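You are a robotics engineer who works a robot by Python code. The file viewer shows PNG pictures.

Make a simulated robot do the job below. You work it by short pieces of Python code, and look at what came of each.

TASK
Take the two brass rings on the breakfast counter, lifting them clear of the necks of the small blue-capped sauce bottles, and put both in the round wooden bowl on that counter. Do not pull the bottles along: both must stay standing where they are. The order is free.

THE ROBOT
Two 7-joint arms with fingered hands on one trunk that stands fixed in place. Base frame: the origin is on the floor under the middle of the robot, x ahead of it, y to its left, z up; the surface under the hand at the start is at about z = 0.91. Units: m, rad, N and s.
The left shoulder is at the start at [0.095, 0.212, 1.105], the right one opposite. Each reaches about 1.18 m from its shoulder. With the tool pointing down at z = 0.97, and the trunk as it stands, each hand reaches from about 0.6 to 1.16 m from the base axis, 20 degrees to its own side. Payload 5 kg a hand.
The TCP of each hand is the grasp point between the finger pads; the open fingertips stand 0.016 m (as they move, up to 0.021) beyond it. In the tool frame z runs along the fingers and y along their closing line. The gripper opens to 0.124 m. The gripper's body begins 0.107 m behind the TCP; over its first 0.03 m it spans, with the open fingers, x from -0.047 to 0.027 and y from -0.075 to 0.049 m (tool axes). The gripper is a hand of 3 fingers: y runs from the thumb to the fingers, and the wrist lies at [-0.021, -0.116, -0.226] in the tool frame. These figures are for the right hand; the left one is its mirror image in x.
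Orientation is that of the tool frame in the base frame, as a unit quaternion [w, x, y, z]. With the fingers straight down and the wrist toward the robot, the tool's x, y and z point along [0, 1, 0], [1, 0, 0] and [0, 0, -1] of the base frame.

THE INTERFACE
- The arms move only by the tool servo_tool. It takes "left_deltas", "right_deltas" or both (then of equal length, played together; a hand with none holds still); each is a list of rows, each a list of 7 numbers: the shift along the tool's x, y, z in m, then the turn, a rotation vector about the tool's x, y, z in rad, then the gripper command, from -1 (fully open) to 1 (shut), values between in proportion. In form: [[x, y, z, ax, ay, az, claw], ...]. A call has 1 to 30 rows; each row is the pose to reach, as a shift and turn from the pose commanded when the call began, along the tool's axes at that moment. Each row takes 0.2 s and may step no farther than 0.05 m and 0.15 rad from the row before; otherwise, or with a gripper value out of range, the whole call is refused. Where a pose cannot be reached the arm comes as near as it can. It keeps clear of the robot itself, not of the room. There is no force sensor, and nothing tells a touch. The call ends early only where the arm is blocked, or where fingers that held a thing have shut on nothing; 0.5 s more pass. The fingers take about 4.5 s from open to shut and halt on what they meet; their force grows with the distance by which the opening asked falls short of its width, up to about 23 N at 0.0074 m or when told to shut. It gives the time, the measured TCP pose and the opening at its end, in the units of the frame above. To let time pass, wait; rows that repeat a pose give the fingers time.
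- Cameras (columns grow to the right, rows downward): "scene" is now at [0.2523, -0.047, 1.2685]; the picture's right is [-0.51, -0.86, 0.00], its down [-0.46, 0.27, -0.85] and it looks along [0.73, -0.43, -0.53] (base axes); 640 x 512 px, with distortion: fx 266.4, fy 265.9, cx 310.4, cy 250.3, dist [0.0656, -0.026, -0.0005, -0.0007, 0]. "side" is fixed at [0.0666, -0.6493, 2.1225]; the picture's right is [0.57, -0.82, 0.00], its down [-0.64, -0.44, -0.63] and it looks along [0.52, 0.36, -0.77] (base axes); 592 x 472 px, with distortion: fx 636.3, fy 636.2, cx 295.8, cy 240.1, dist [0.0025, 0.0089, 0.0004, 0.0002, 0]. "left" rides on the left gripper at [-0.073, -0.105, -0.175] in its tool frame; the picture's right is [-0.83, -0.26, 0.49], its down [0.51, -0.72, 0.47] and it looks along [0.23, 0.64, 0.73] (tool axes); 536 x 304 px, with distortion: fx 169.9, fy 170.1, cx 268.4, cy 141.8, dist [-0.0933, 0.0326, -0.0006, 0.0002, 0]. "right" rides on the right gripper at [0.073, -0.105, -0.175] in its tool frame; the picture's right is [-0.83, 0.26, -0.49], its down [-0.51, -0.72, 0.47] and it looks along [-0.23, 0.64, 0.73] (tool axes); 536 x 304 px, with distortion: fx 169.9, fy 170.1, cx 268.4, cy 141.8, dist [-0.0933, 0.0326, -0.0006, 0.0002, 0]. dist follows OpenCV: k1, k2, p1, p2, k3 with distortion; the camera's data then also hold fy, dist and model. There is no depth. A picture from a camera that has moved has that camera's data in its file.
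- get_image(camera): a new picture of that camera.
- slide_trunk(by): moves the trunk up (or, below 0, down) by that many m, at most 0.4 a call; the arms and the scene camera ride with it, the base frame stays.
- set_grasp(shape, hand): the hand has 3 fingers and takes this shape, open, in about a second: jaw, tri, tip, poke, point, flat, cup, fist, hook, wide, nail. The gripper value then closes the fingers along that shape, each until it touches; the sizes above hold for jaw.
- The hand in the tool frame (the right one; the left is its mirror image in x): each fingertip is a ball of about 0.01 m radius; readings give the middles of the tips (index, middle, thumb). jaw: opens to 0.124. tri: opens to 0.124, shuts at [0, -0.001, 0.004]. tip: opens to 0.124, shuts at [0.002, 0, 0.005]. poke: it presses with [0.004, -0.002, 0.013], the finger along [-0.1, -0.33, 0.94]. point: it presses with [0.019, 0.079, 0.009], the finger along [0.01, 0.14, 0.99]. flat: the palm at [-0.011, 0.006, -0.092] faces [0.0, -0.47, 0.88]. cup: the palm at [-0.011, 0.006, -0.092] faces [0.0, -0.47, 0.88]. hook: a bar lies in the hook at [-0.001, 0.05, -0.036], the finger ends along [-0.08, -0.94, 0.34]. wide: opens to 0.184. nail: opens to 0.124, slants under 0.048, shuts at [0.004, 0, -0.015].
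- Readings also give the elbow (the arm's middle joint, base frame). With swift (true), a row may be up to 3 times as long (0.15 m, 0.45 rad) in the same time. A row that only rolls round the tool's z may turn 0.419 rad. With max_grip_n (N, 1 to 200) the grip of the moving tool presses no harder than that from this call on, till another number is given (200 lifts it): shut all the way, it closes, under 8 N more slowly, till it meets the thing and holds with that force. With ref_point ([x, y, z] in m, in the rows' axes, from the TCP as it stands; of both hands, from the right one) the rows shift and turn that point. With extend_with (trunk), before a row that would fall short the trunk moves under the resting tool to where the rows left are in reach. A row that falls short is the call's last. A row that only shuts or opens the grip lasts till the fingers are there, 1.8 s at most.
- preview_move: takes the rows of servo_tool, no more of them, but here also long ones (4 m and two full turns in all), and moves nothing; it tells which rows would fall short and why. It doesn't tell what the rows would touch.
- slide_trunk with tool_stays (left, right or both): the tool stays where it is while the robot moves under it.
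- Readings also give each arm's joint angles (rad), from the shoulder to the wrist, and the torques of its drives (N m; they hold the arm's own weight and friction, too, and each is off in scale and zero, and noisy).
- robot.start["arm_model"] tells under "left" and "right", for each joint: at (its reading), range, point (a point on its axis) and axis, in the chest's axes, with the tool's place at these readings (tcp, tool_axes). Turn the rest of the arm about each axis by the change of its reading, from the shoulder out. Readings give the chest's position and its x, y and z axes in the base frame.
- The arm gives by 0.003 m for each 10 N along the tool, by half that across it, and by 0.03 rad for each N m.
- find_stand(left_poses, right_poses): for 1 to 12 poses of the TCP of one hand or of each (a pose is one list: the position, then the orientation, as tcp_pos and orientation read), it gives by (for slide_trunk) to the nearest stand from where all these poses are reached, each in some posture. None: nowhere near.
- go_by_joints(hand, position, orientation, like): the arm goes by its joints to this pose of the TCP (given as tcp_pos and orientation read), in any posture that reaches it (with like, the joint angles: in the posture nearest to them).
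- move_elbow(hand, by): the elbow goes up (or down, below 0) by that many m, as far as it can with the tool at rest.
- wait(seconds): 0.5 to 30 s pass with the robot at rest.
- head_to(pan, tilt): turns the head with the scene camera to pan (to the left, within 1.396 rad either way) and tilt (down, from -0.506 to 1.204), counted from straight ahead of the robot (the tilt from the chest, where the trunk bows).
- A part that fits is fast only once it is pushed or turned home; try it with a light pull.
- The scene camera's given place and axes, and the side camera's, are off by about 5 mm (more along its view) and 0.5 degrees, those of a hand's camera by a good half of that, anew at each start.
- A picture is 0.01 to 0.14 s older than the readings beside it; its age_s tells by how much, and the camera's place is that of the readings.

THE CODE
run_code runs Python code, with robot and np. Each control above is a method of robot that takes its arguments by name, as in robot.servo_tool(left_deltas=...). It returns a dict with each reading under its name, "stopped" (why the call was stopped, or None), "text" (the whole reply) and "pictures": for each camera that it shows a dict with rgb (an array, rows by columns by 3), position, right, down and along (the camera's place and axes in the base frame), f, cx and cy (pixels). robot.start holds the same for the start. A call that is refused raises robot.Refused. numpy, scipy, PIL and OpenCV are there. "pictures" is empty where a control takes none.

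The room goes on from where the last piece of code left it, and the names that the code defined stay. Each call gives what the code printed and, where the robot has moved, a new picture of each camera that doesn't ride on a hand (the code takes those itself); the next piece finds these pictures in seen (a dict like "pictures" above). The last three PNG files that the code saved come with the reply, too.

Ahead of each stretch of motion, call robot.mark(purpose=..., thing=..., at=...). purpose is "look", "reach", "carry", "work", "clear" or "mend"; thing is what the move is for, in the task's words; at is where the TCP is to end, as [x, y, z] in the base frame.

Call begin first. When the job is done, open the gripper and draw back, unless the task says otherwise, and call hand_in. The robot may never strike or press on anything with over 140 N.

Request:
begin()

```text
The code runs in /workdir/runs/start0.
t: 0.0
left_tcp_pos: [0.7891, 0.0786, 1.2605]
left_orientation: [0.0, 0.707, 0.707, 0.0]
left_width: 0.1234
left_shape: jaw
left_fingertips: [[-0.0088, 0.0709, 0.0034], [0.0161, 0.0714, 0.005], [0.0005, -0.0711, 0.0022]]
left_joint angles: [2.283, 0.419, -0.824, 1.574, 1.018, -2.011, 0.836]
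left_joint torques: [36.5, -0.17, 11.69, -0.84, -1.12, 1.33, 0.28]
left_elbow: [0.539, 0.3837, 1.1731]
right_tcp_pos: [0.5674, -0.6082, 1.3194]
right_orientation: [0.0, 0.707, 0.707, 0.0]
right_width: 0.1237
right_shape: jaw
right_fingertips: [[0.0091, 0.0709, 0.0035], [-0.0163, 0.0718, 0.0047], [-0.0004, -0.0725, 0.0024]]
right_joint angles: [0.822, 1.934, 0.401, 1.564, 1.899, -1.511, 0.133]
right_joint torques: [13.12, 37.84, 13.77, -4.01, 0.93, 1.17, 0.37]
right_elbow: [0.0929, -0.6549, 1.291]
trunk travel left (down, up): [-0.294, 0.269]
chest position: [0.08, -0.0004, 1.1168]
chest axes: [[0.8168, -0.0003, -0.5769], [0.0004, 1.0, 0.0], [0.5769, -0.0002, 0.8168]]
head pan, tilt: [-0.532, 0.562]
at 0 s; pictures: scene, side
```

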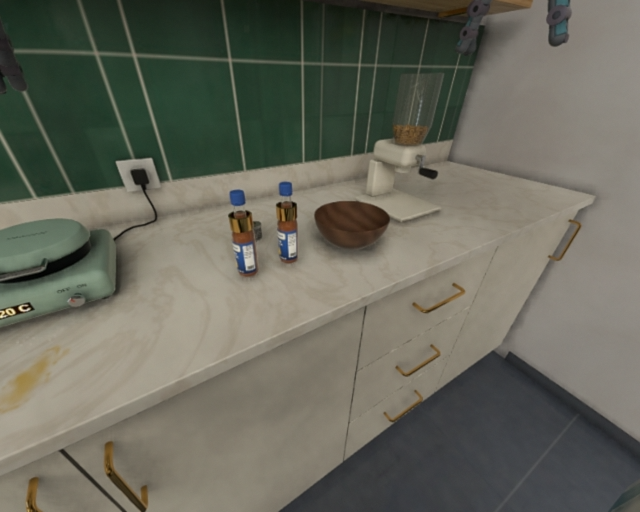

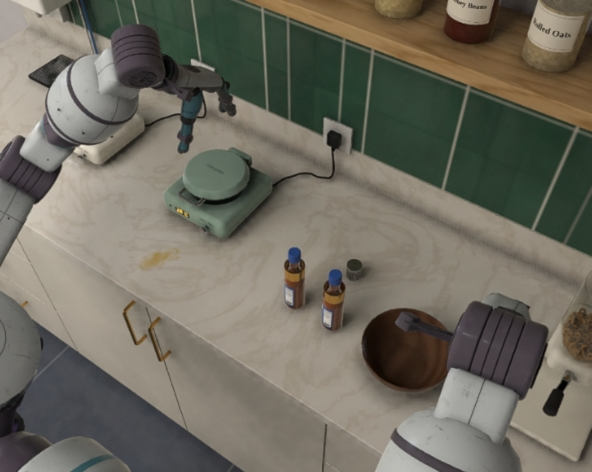

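```python
import cv2, json
from PIL import Image
S=robot.start
print(S.keys())
for k,v in S['pictures'].items():
    print(k,{a:(b if a!='rgb' else b.shape) for a,b in v.items()})
print(S['arm_model'])
def crop(p,box,s,name):
    im=Image.fromarray(p['rgb']).crop(box)
    im=im.resize((im.width*s,im.height*s),Image.BICUBIC); im.save(name)
P=S['pictures']
crop(P['scene'],(210,165,330,290),8,'a.png')
crop(P['side'],(265,235,385,345),8,'b.png')
r=robot.get_image(camera='right')
print(r['text'])
Image.fromarray(r['pictures']['right']['rgb']).resize((1072,608),Image.BICUBIC).save('c.png')
```

```text
dict_keys(['stopped', 'text', 't', 'left_tcp_pos', 'left_orientation', 'left_width', 'left_shape', 'left_fingertips', 'left_joint angles', 'left_joint torques', 'left_elbow', 'right_tcp_pos', 'right_orientation', 'right_width', 'right_shape', 'right_fingertips', 'right_joint angles', 'right_joint torques', 'right_elbow', 'trunk travel left (down, up)', 'chest position', 'chest axes', 'head pan, tilt', 'pictures', 'arm_model'])
scene {'position': array([ 0.2523, -0.047 ,  1.2685]), 'right': array([-0.5073, -0.8618,  0.    ]), 'down': array([-0.4598,  0.2707, -0.8458]), 'along': array([ 0.7288, -0.4291, -0.5336]), 'f': 266.4, 'cx': 310.4, 'cy': 250.3, 'fy': 265.9, 'dist': array([ 0.0656, -0.026 , -0.0005, -0.0007,  0.    ]), 'model': 'radial', 'age_s': 0.099, 'rgb': (512, 640, 3)}
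right {'position': array([ 0.4624, -0.5342,  1.4942]), 'right': array([ 0.2603, -0.8304,  0.4927]), 'down': array([-0.7215, -0.5063, -0.4722]), 'along': array([ 0.6416, -0.2325, -0.731 ]), 'f': 169.9, 'cx': 268.4, 'cy': 141.8, 'fy': 170.1, 'dist': array([-0.0933,  0.0326, -0.0006,  0.0002,  0.    ]), 'model': 'radial', 'age_s': 0.095, 'rgb': (304, 536, 3)}
left {'position': array([0.6848, 0.0056, 1.4377]), 'right': array([-0.2626, -0.829 , -0.4938]), 'down': array([-0.7211,  0.5086, -0.4705]), 'along': array([ 0.6412,  0.2325, -0.7313]), 'f': 169.9, 'cx': 268.4, 'cy': 141.8, 'fy': 170.1, 'dist': array([-0.0933,  0.0326, -0.0006,  0.0002,  0.    ]), 'model': 'radial', 'age_s': 0.081, 'rgb': (304, 536, 3)}
side {'position': array([ 0.0666, -0.6493,  2.1225]), 'right': array([ 0.5667, -0.8239,  0.    ]), 'down': array([-0.6368, -0.438 , -0.6346]), 'along': array([ 0.5228,  0.3596, -0.7729]), 'f': 636.3, 'cx': 295.8, 'cy': 240.1, 'fy': 636.2, 'dist': array([0.0025, 0.0089, 0.0004, 0.0002, 0.    ]), 'model': 'radial', 'age_s': 0.09, 'rgb': (472, 592, 3)}
{'left': {'at': [2.28237, 0.41818, -0.82397, 1.57394, 1.0177, -2.0101, 0.83636], 'range': [[-1.15192, 2.96706], [-0.40143, 2.56563], [-2.56563, 2.56563], [0.03491, 2.51327], [-2.86234, 2.86234], [-2.00713, 2.00713], [-3.00197, 3.00197]], 'point': [[0.02, 0.1279, 0.0], [0.02, 0.2117, 0.0], [0.1193, 0.27, 0.0856], [0.3433, 0.3819, 0.3109], [0.337, 0.3015, 0.4324], [0.2709, 0.0997, 0.6448], [0.3233, 0.0997, 0.628]], 'axis': [[0.0, -1.0, 0.0], [-0.653, 0.0, 0.7573], [-0.6921, -0.4061, -0.5968], [0.6881, -0.6208, -0.3756], [0.2201, 0.6719, -0.7072], [-0.2268, -0.6699, -0.707], [-0.9523, 0.0002, 0.3052]], 'slides': [False, False, False, False, False, False, False], 'tcp': [0.4956, 0.0783, 0.5273], 'tool_axes': [[0.0003, 1.0, 0.0002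], [0.8169, -0.0004, 0.5768], [0.5768, 0.0, -0.8169]]}, 'right': {'at': [0.82153, 1.9333, 0.4009, 1.56347, 1.89822, -1.51146, 0.13299], 'range': [[-1.15192, 2.96706], [-0.40143, 2.56563], [-2.56563, 2.56563], [0.03491, 2.51327], [-2.86234, 2.86234], [-2.00713, 2.00713], [-3.00197, 3.00197]], 'point': [[0.02, -0.128, 0.0], [0.02, -0.2117, 0.0], [-0.0173, -0.3459, 0.0347], [-0.0913, -0.6541, 0.1487], [-0.0501, -0.6691, 0.2877], [0.0574, -0.6296, 0.5653], [0.1098, -0.6296, 0.5486]], 'axis': [[0.0, -1.0, 0.0], [-0.6811, 0.0, -0.7322], [-0.2597, -0.935, 0.2415], [-0.8961, 0.3265, 0.3006], [0.358, 0.1315, 0.9244], [0.0399, -0.9913, 0.1256], [0.9525, -0.0003, -0.3047]], 'slides': [False, False, False, False, False, False, False], 'tcp': [0.2821, -0.6083, 0.448], 'tool_axes': [[0.0005, 1.0, 0.0007], [0.8165, -0.0008, 0.5773], [0.5773, 0.0002, -0.8165]]}}
taken
at 0 s; pictures: a.png, b.png, c.png
```

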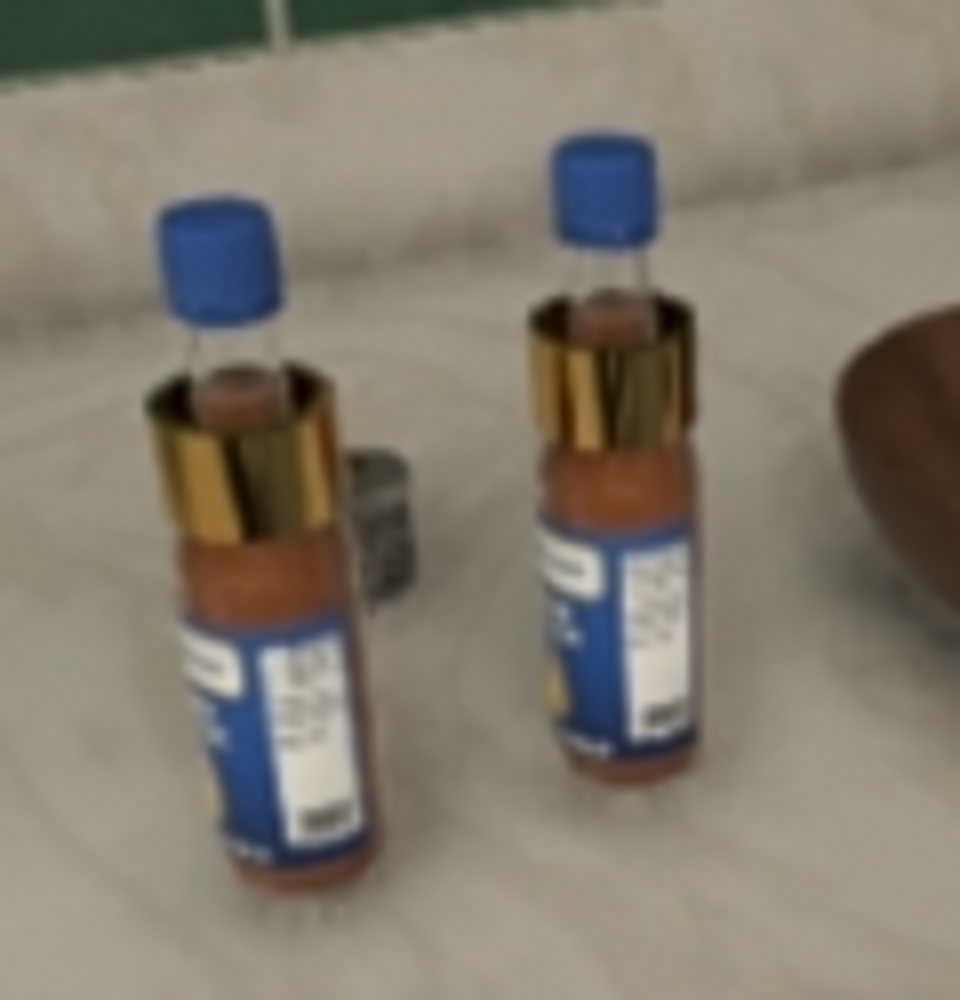

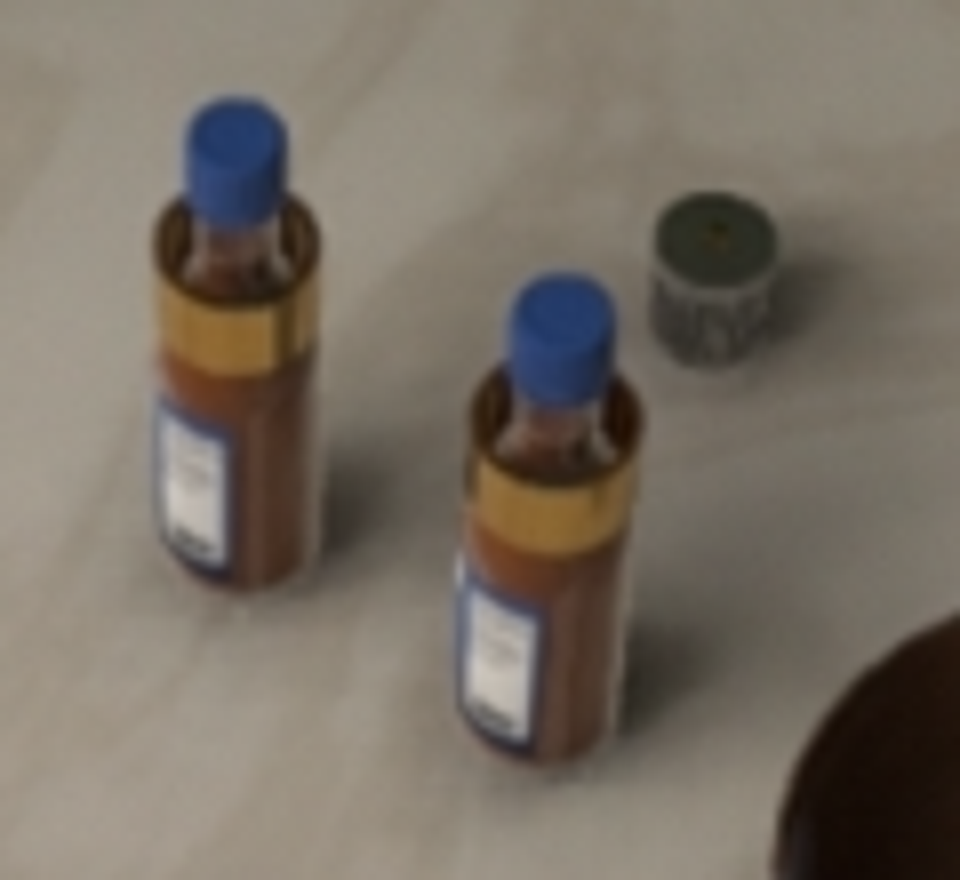

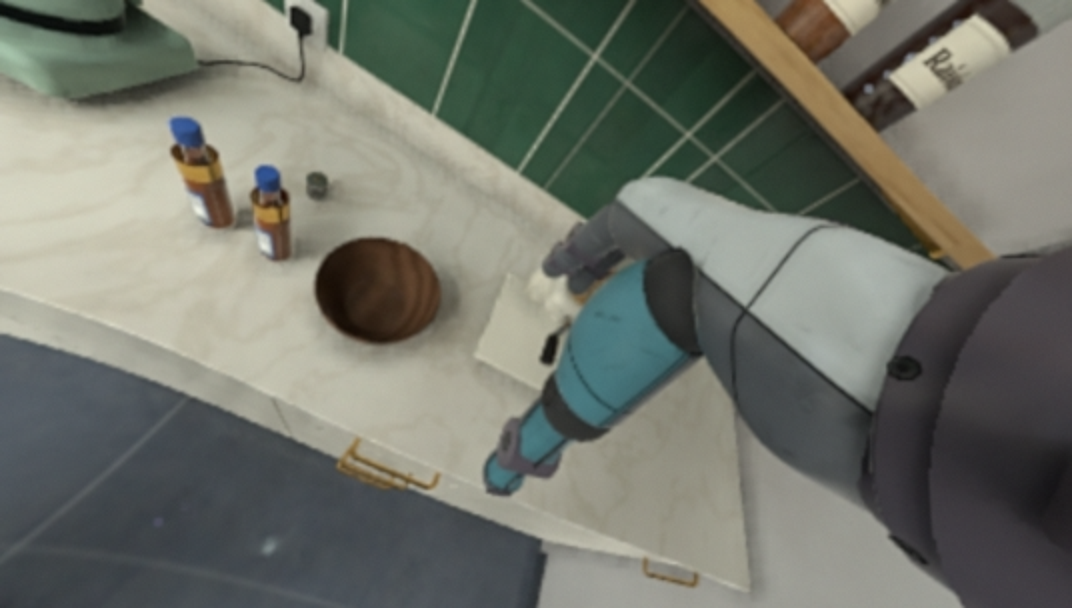

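```python
def K(p): return np.array([[p['f'],0,p['cx']],[0,p.get('fy',p['f']),p['cy']],[0,0,1.]])
def Rc(p): return np.array([p['right'],p['down'],p['along']])
def ray(p,uv):
    n=cv2.undistortPointsIter(np.array([[uv]],float),K(p),np.array(p['dist']),None,None,(3,100,1e-9))[0,0]
    d=Rc(p).T@np.array([n[0],n[1],1]); return np.array(p['position']),d/np.linalg.norm(d)
def proj(p,X):
    X=np.atleast_2d(np.array(X,float)); c=(X-p['position'])@Rc(p).T
    return cv2.projectPoints(c,np.zeros(3),np.zeros(3),K(p),np.array(p['dist']))[0][:,0]
def tri(rs):
    A=np.zeros((3,3));b=np.zeros(3)
    for o,d in rs:
        M=np.eye(3)-np.outer(d,d);A+=M;b+=M@o
    X=np.linalg.solve(A,b)
    return X,[round(float(np.linalg.norm(np.cross(X-o,d))),4) for o,d in rs]
def onz(p,uv,z):
    o,d=ray(p,uv); return o+d*(z-o[2])/d[2]
def un(o,s,xy): return (o[0]+(xy[0]+.5)/s-.5,o[1]+(xy[1]+.5)/s-.5)
np.set_printoptions(precision=4,suppress=True)
sc=lambda xy:ray(P['scene'],un((210,165),8,xy))
sd=lambda xy:ray(P['side'],un((265,235),8,xy))
PR=r['pictures']['right']
rr=lambda xy:ray(PR,un((0,0),2,xy))
for n,a,b,c in [('capA',(216,214),(237,133),(184,124)),('capB',(604,148),(562,308),(267,173))]:
    print(n,tri([sc(a),sd(b)]),tri([sc(a),sd(b),rr(c)]))
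for n,a,b in [('ringtopA',(241,398),(238,245)),('ringtopB',(612,320),(557,422))]:
    print(n,tri([sc(a),sd(b)]))
crop(PR,(70,45,230,180),7,'c.png')
crop(P['scene'],(300,180,420,270),8,'a.png')
crop(P['side'],(345,290,465,410),8,'b.png')
```

```text
capA (array([ 0.7426, -0.1782,  1.0893]), [0.0046, 0.0046]) (array([ 0.737 , -0.1764,  1.094 ]), [0.0034, 0.0077, 0.0049])
capB (array([ 0.7425, -0.2788,  1.0894]), [0.0039, 0.0039]) (array([ 0.738 , -0.2764,  1.0925]), [0.0031, 0.0064, 0.0042])
ringtopA (array([ 0.7434, -0.1778,  1.0413]), [0.0053, 0.0053])
ringtopB (array([ 0.7431, -0.2795,  1.0413]), [0.0049, 0.0049])
at 0 s; pictures: c.png, a.png, b.png
```

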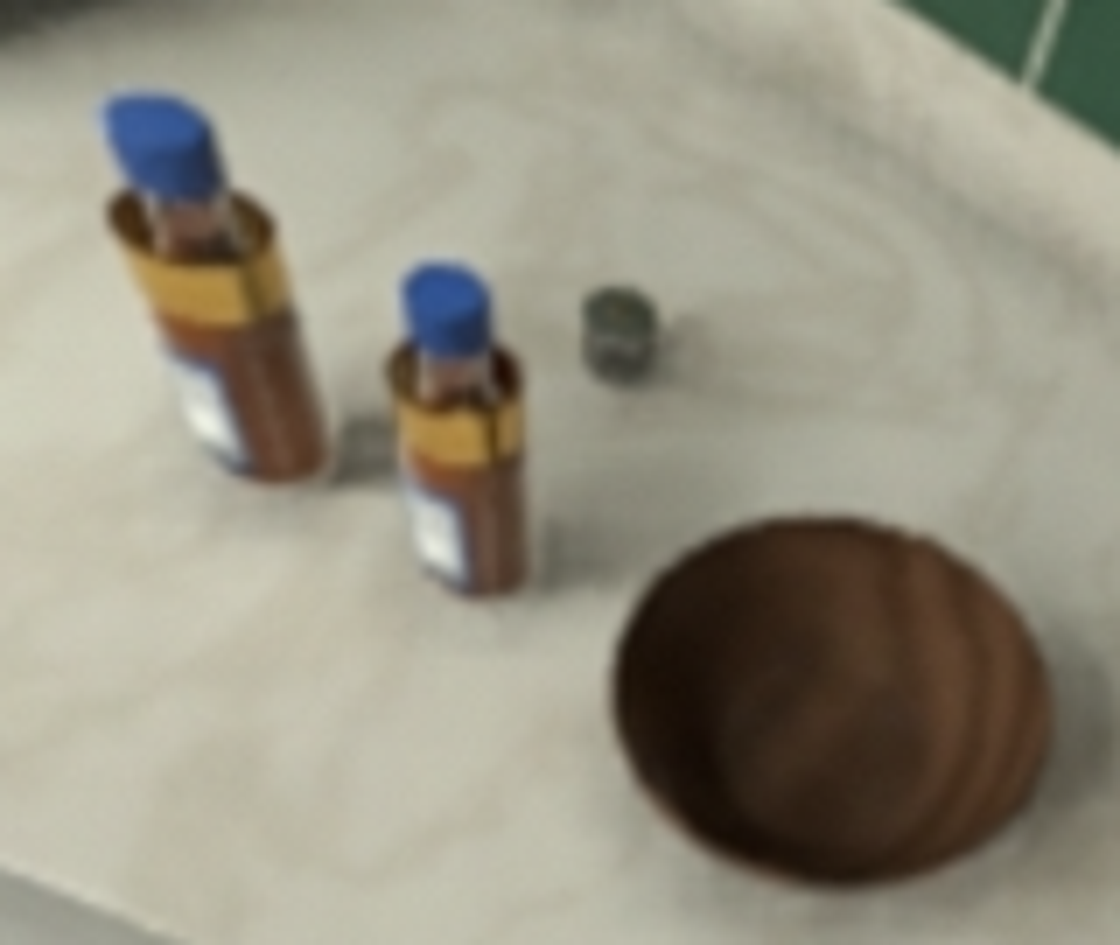

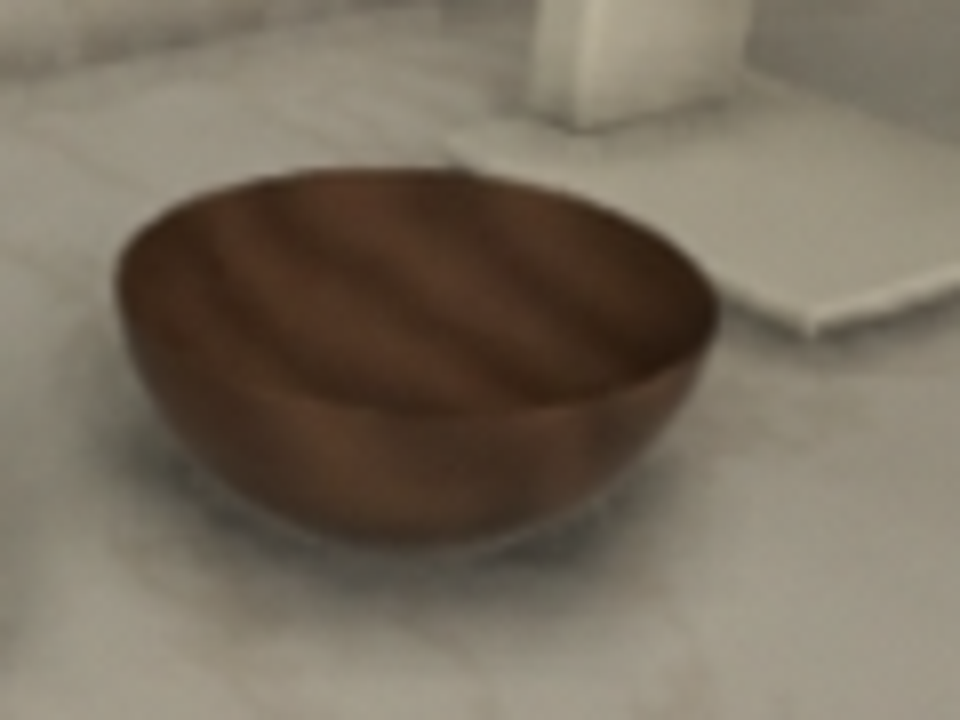

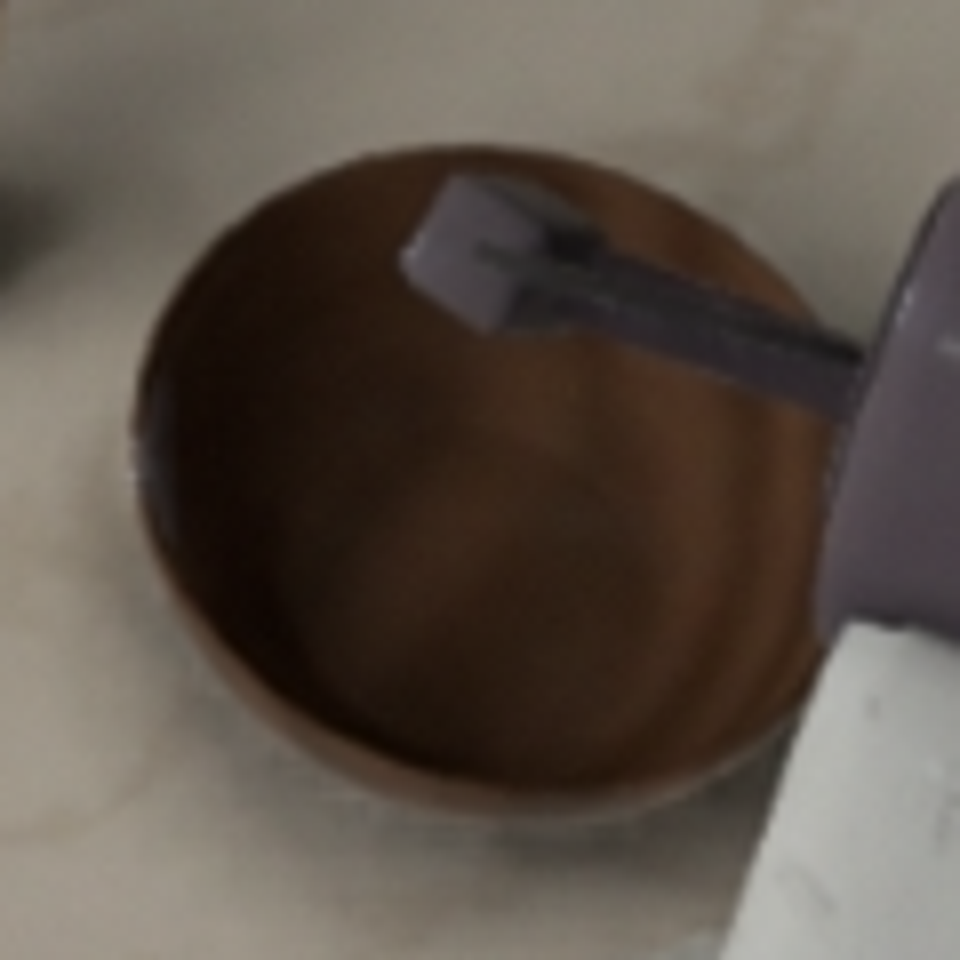

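```python
from scipy.optimize import least_squares
from scipy.spatial.transform import Rotation as Rot
PL=P['left']
Image.fromarray(PL['rgb']).resize((1072,608),Image.BICUBIC).save('a.png')
def circ(c,rad,n=90):
    t=np.linspace(0,2*np.pi,n,endpoint=False)
    return np.c_[c[0]+rad*np.cos(t),c[1]+rad*np.sin(t),np.full(n,c[2])]
obs=[(P['scene'],[un((300,180),8,q) for q in [(116,280),(160,220),(260,178),(380,168),(520,182),(640,225),(718,305),(660,375),(540,408),(420,414),(280,392)]]),
(P['side'],[un((345,290),8,q) for q in [(135,440),(170,315),(280,195),(460,145),(640,180),(790,290),(560,795),(400,770),(250,670),(700,760)]]),
(PR,[un((70,45),7,q) for q in [(613,690),(660,585),(740,532),(820,515),(930,540),(1020,620),(1053,720),(1000,820),(850,878),(720,840)]])]
def res(x):
    return np.array([np.linalg.norm(onz(p,uv,x[2])[:2]-x[:2])-x[3] for p,l in obs for uv in l])
f=least_squares(res,[.75,-.45,.98,.08]);print(f.x,f.fun)
# ring widths
for nm,fn,a,b in [('scA',sc,(146,408),(337,386)),('scB',sc,(529,322),(696,315)),('sdA',sd,(154,245),(322,245)),('sdB',sd,(470,420),(644,424))]:
    o,d=fn(a);o,e=fn(b)
    X=np.array([.742,-.178 if nm[-1]=='A' else -.279,1.042])
    print(nm,np.arccos(d@e)*np.linalg.norm(X-o))
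for nm,fn,a,b in [('scA',sc,(158,255),(279,250)),('scB',sc,(553,190),(659,188)),('sdA',sd,(186,160),(288,160)),('sdB',sd,(509,335),(615,335))]:
    o,d=fn(a);o,e=fn(b)
    X=np.array([.742,-.178 if nm[-1]=='A' else -.279,1.08])
    print('cap',nm,np.arccos(d@e)*np.linalg.norm(X-o))
def overlay(p,box,s,curves,name):
    im=np.array(Image.fromarray(p['rgb']).crop(box).resize(((box[2]-box[0])*s,(box[3]-box[1])*s),Image.BICUBIC))
    for c in curves:
        uv=(proj(p,c)-box[:2]+.5)*s-.5
        for q in uv: cv2.circle(im,(int(round(q[0])),int(round(q[1]))),1 if len(uv)>5 else 4,(0,255,0),-1)
    Image.fromarray(im).save(name)
cs=[]
for y in(-.178,-.279):
    cs+=[circ((.743,y,1.0895),.0125,40),circ((.743,y,1.0413),.0215),circ((.743,y,1.014),.0215),circ((.743,y,.91),.0215)]
overlay(P['scene'],(210,165,330,290),8,cs,'b.png')
overlay(P['side'],(265,235,385,345),8,cs,'c.png')
```

```text
[ 0.7387 -0.458   0.9814  0.093 ] [ 0.005   0.0023  0.0037  0.0011 -0.0008 -0.0039 -0.0018 -0.0022 -0.0022
 -0.0005  0.0005 -0.0039 -0.0077 -0.0073 -0.0048 -0.0011  0.0021  0.0073
  0.0052 -0.0001  0.0074  0.0056  0.0032  0.0027  0.0036  0.0012 -0.0035
 -0.0025 -0.0052 -0.0024 -0.0011]
scA 0.04601207920650357
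scB 0.04486567062890131
sdA 0.04479622229736866
sdB 0.04506365228300539
cap scA 0.027703157691235155
cap scB 0.027422866573154406
cap sdA 0.02661245301464956
cap sdB 0.026840773957983073
at 0 s; pictures: a.png, b.png, c.png
```

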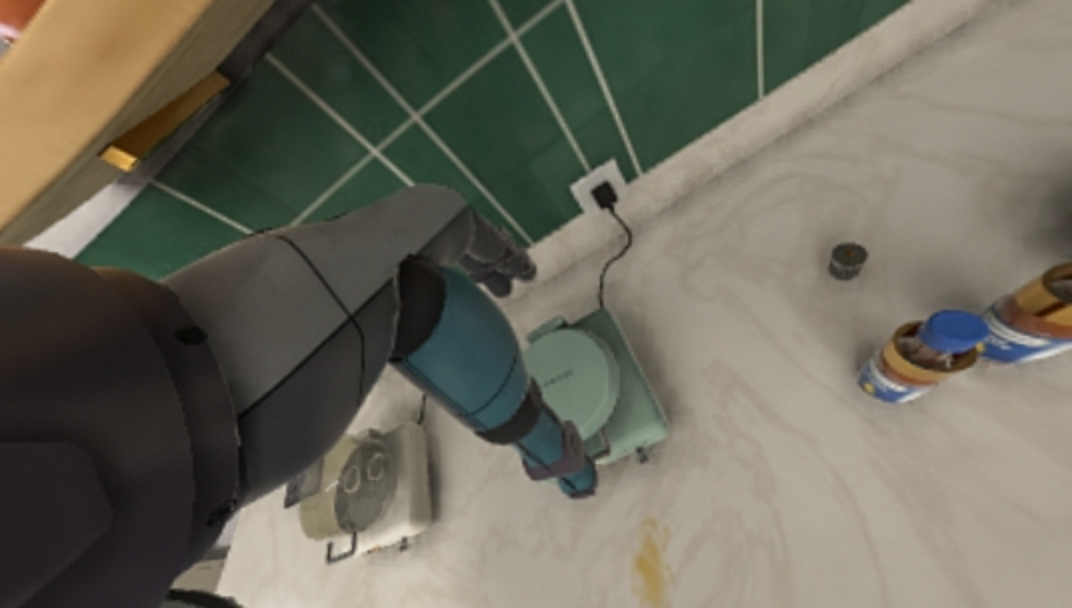

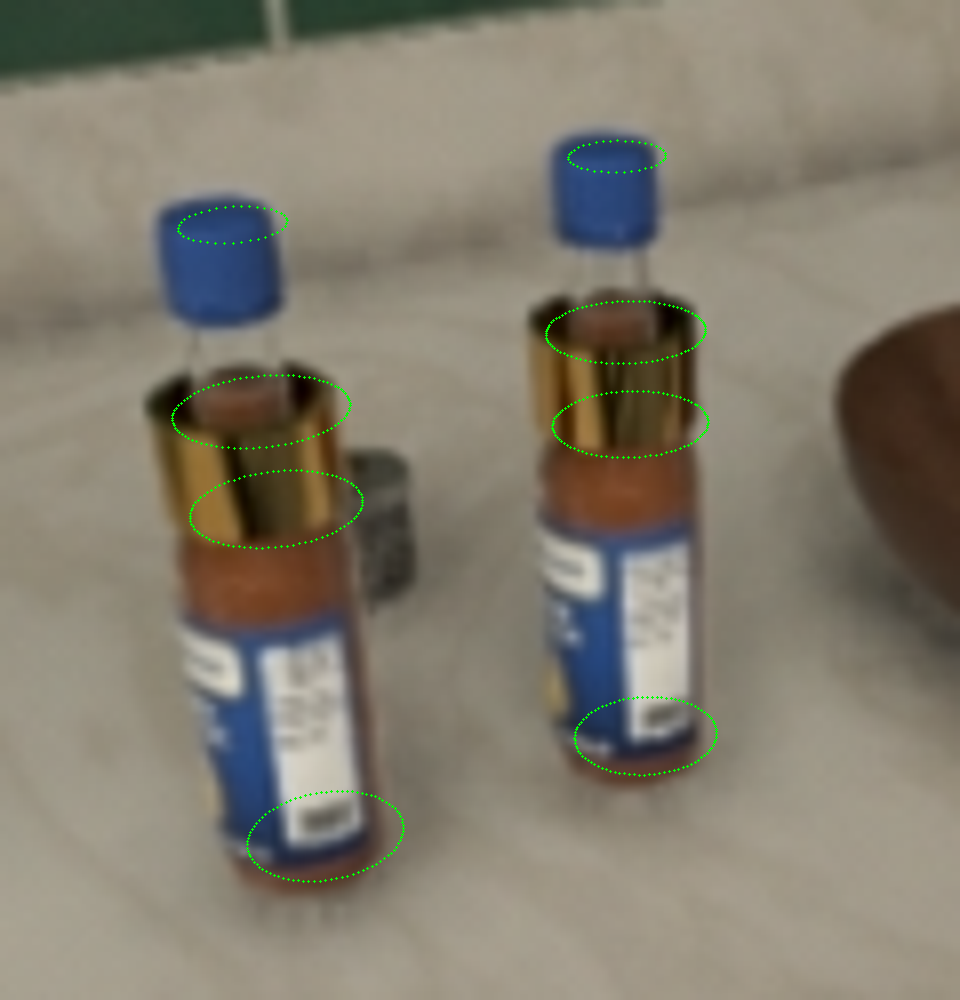

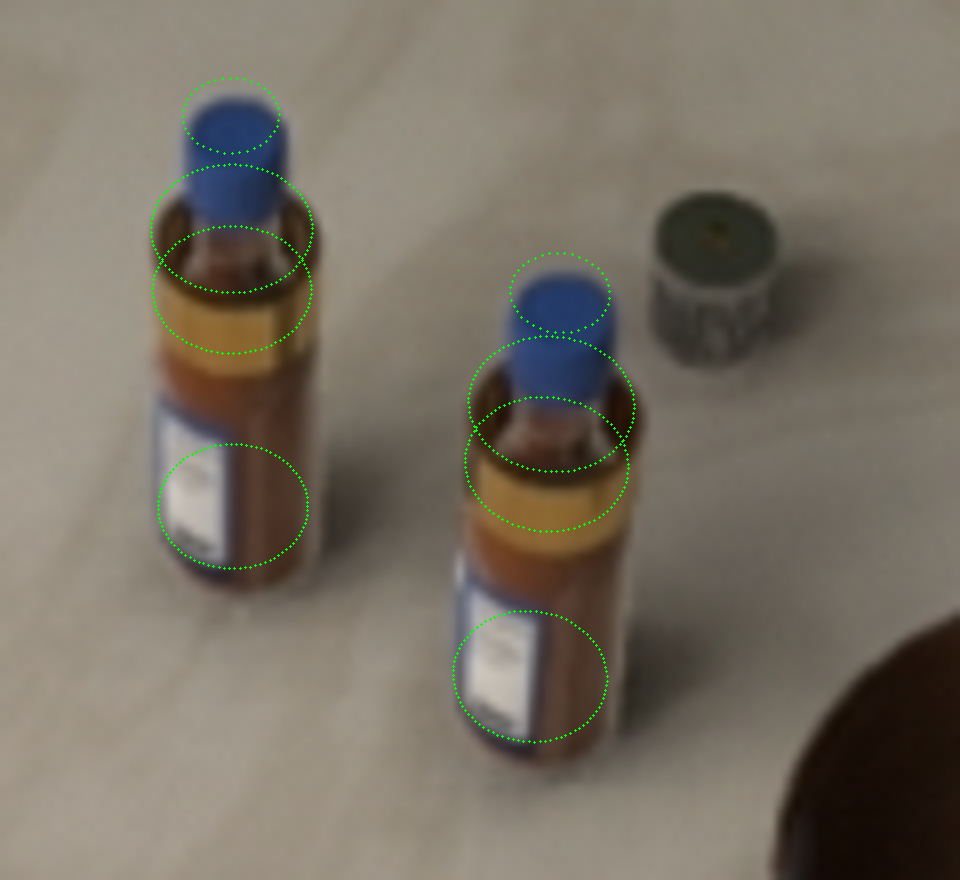

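```python
def q2R(q): return Rot.from_quat([q[1],q[2],q[3],q[0]]).as_matrix()
def tips(s,h): return np.array(s[h+'_tcp_pos'])+np.array(s[h+'_fingertips'])@q2R(s[h+'_orientation']).T
overlay(P['side'],(130,40,260,170),7,[tips(S,'left')],'a.png')
overlay(PR,(220,80,380,260),5,[tips(S,'right')],'b.png')
crop(PL,(400,110,536,210),8,'c.png')
R0=np.array([[0,1,0],[1,0,0],[0,0,-1.]]).T
p0=np.array(S['right_tcp_pos'])
way=[(.74,-.278,1.13),(.74,-.278,1.03),(.74,-.278,1.13),(.74,-.46,1.1),(.74,-.48,.94),(.74,-.46,1.1),(.74,-.178,1.13),(.74,-.178,1.03),(.74,-.178,1.14),(.74,-.44,1.13),(.74,-.44,.94)]
print(robot.preview_move(right_deltas=[list(R0.T@(np.array(w)-p0))+[0,0,0,-.2] for w in way])['text'])
```

```text
every row is in reach
right fingertips at the last pose, as now bent (base frame): [[0.812, -0.431, 0.937], [0.813, -0.456, 0.936], [0.669, -0.44, 0.938]]
at 0 s; pictures: scene, side, a.png, b.png, c.png
```

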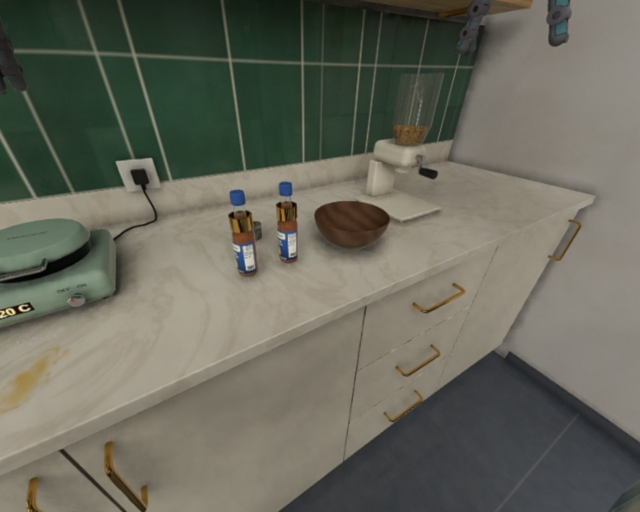

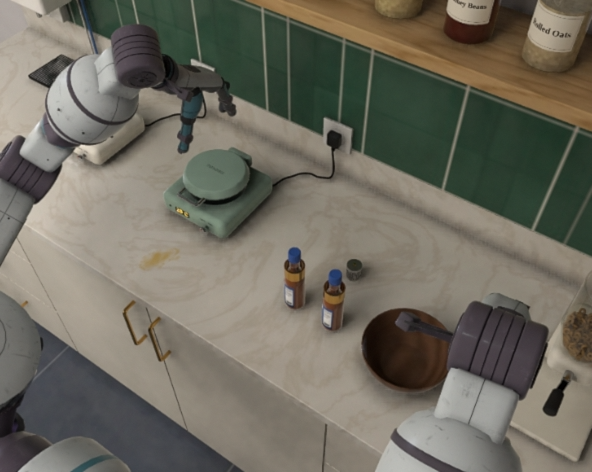

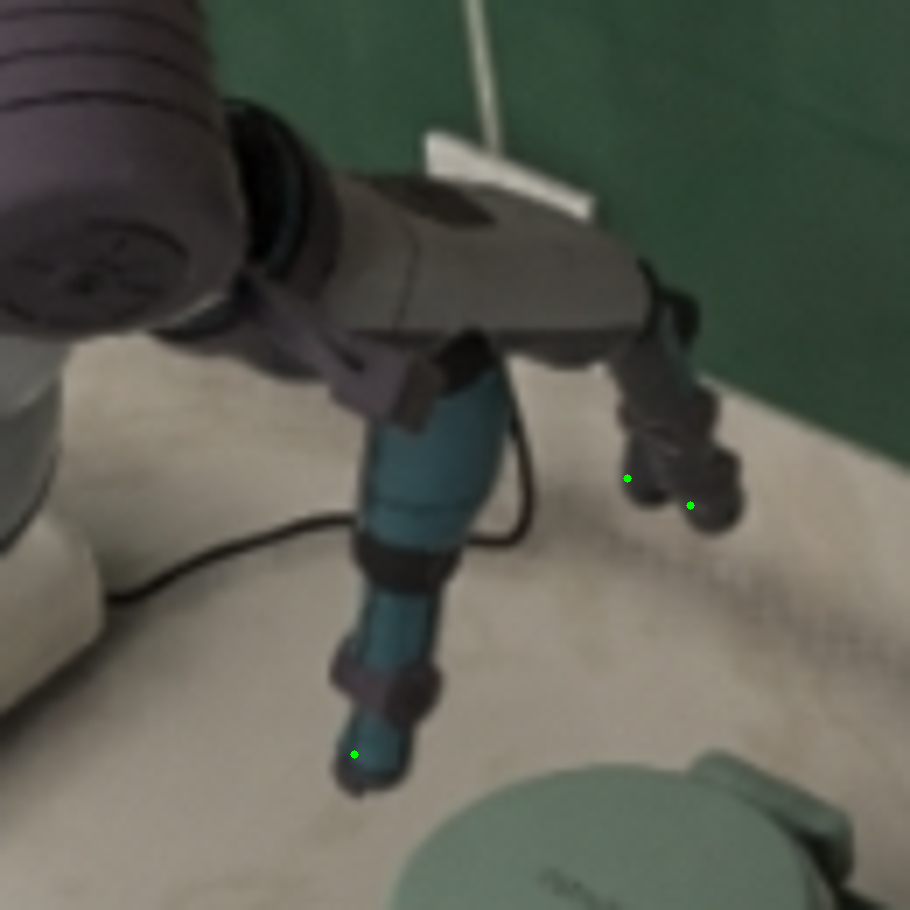

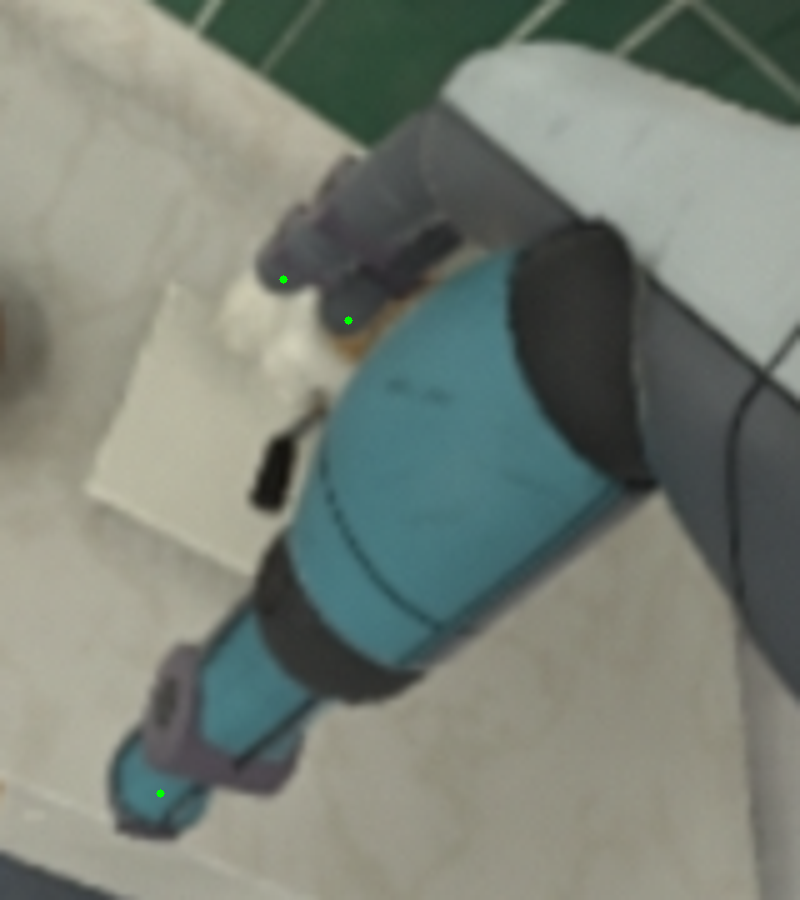

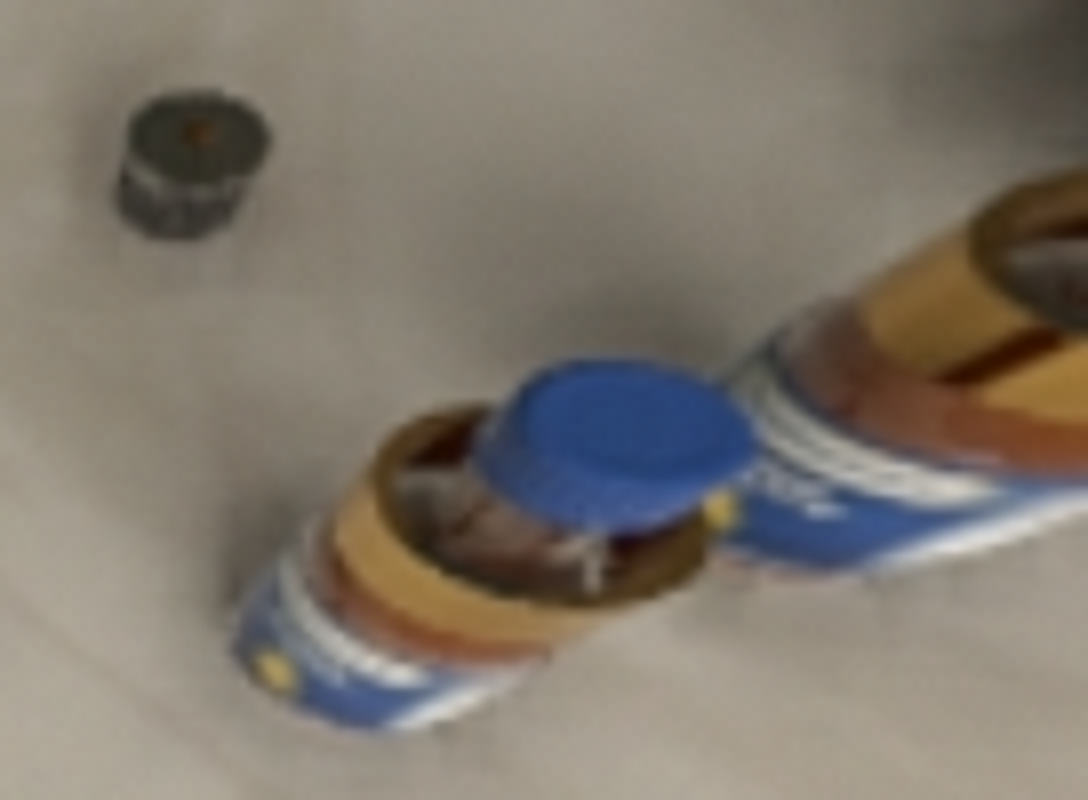

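```python
ll=lambda xy:ray(PL,un((400,110),8,xy))
r7=lambda xy:ray(PR,un((70,45),7,xy))
print('capA hands',tri([ll((636,423)),r7((153,122))]),tri([ll((636,423)),r7((153,122)),sc((216,214))]))
from scipy.interpolate import CubicSpline
cmd={'p':np.array(S['right_tcp_pos']),'R':R0.copy(),'g':-1.}
def g_of(w): return float(np.clip(1-2*w/.124,-1,1))
def send(ps,gs,Rs=None,**kw):
    rows=[]
    for i,(p,g) in enumerate(zip(ps,gs)):
        rv=np.zeros(3) if Rs is None else Rot.from_matrix(cmd['R'].T@Rs[i]).as_rotvec()
        rows.append([float(v) for v in list(cmd['R'].T@(np.array(p)-cmd['p']))+list(rv)+[g]])
    o=robot.servo_tool(right_deltas=rows,**kw)
    cmd['p']=np.array(ps[-1],float);cmd['g']=float(gs[-1])
    if Rs is not None: cmd['R']=Rs[-1]
    print('stopped',o['stopped'],'t',o['t'])
    for k in('right_tcp_pos','right_orientation','right_width','right_fingertips','right_joint angles','right_elbow','chest position'): print(' ',k,o.get(k))
    return o
def ease(n):
    t=np.arange(1,n+1)/n; return .5-.5*np.cos(np.pi*t)
def bez(pts,n):
    pts=[np.array(p,float) for p in pts]
    def ev(t):
        q=pts
        while len(q)>1: q=[a*(1-t)+b*t for a,b in zip(q,q[1:])]
        return q[0]
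    D=np.array([ev(t) for t in np.linspace(0,1,300)])
    s=np.r_[0,np.cumsum(np.linalg.norm(np.diff(D,axis=0),axis=1))]
    return np.array([[np.interp(u*s[-1],s,D[:,k]) for k in range(3)] for u in ease(n)])
tgt=np.array([.737,-.273,1.125])
robot.mark(purpose='reach',thing='brass ring on the sauce bottle nearer the bowl',at=[.737,-.273,1.034])
ps=bez([cmd['p'],(.70,-.33,1.25),tgt+[0,0,.06],tgt],16)
o1=send(ps,np.linspace(-1,g_of(.072),17)[1:])
H1=robot.get_image(camera='right')['pictures']['right']
Image.fromarray(H1['rgb']).resize((1072,608),Image.BICUBIC).save('a.png')
```

```text
capA hands (array([ 0.7304, -0.1788,  1.1028]), [0.0007, 0.0007]) (array([ 0.7317, -0.1757,  1.0991]), [0.0048, 0.0004, 0.0048])
stopped None t 3.8
  right_tcp_pos [0.7391, -0.273, 1.1248]
  right_orientation [0.0, 0.707, 0.707, 0.0]
  right_width 0.0697
  right_fingertips [[0.0073, 0.0443, 0.0055], [-0.0149, 0.0457, 0.0048], [0.0004, -0.0435, 0.0039]]
  right_joint angles [0.215, 2.346, 0.569, 1.922, 1.758, -0.897, 0.876]
  right_elbow [0.2606, -0.5402, 1.4152]
  chest position [0.08, -0.0002, 1.117]
at 4 s; pictures: scene, side, a.png
```

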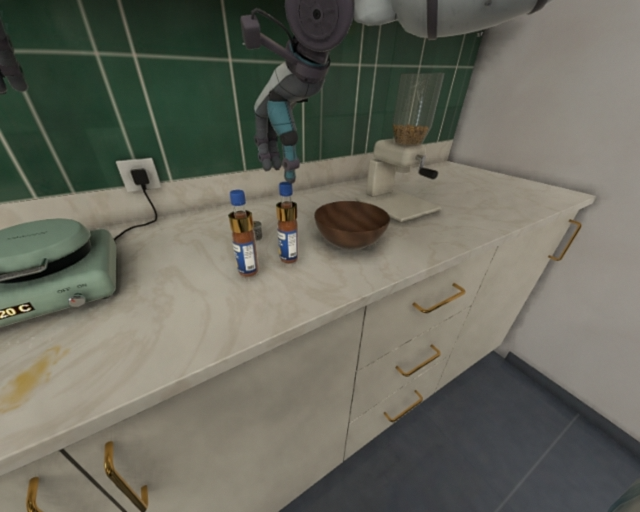

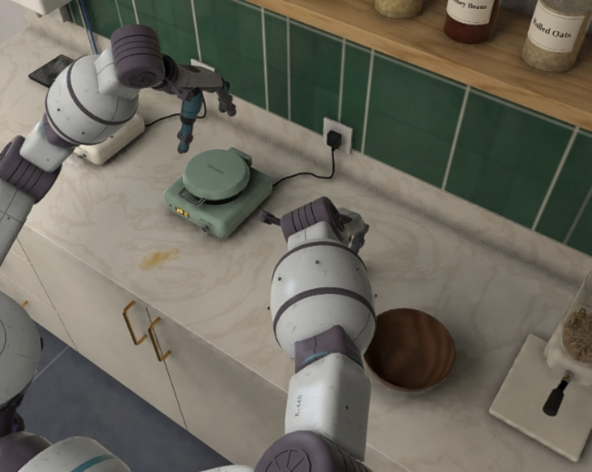

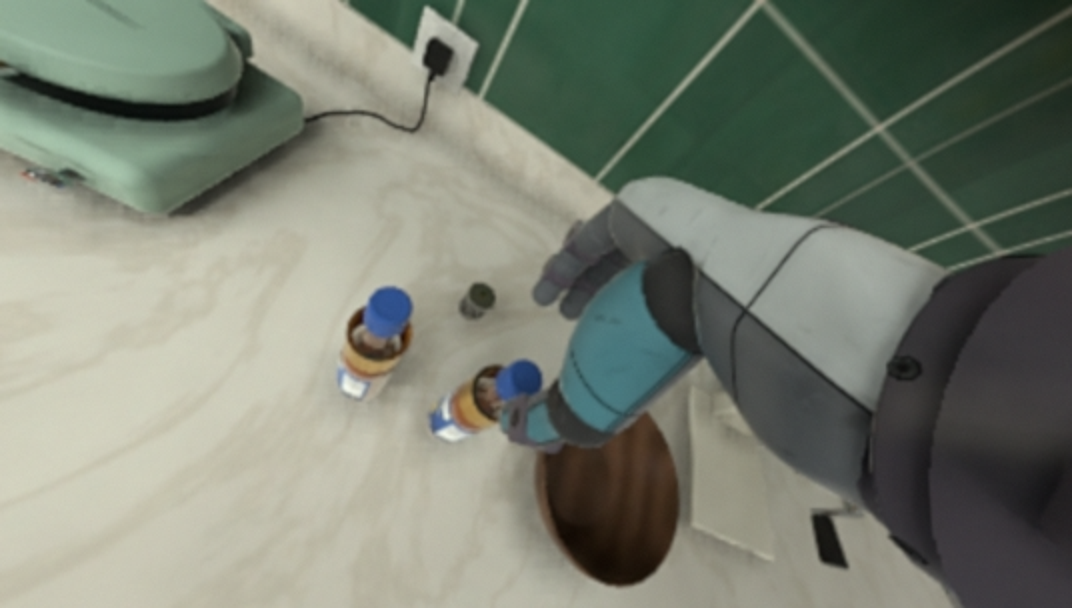

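```python
S1=dict(seen)
overlay(H1,(160,125,300,230),8,[tips(o1,'right')],'a.png')
overlay(S1['scene'],(220,120,320,240),9,[tips(o1,'right')],'b.png')
overlay(P['scene'],(440,0,590,70),7,[tips(S,'right')],'c.png')
print({a:b for a,b in H1.items() if a!='rgb'})
print({a:b for a,b in S1['scene'].items() if a!='rgb'})
```

```text
{'position': array([ 0.6323, -0.1979,  1.2995]), 'right': array([ 0.2607, -0.8302,  0.4926]), 'down': array([-0.7213, -0.5067, -0.4722]), 'along': array([ 0.6416, -0.2323, -0.7309]), 'f': 169.9, 'cx': 268.4, 'cy': 141.8, 'fy': 170.1, 'dist': array([-0.0933,  0.0326, -0.0006,  0.0002,  0.    ]), 'model': 'radial', 'age_s': 0.101}
{'position': array([ 0.2524, -0.0467,  1.2686]), 'right': array([-0.5069, -0.862 ,  0.0002]), 'down': array([-0.46  ,  0.2704, -0.8458]), 'along': array([ 0.729 , -0.4288, -0.5335]), 'f': 266.4, 'cx': 310.4, 'cy': 250.3, 'fy': 265.9, 'dist': array([ 0.0656, -0.026 , -0.0005, -0.0007,  0.    ]), 'model': 'radial', 'age_s': 0.105}
at 4 s; pictures: a.png, b.png, c.png
```

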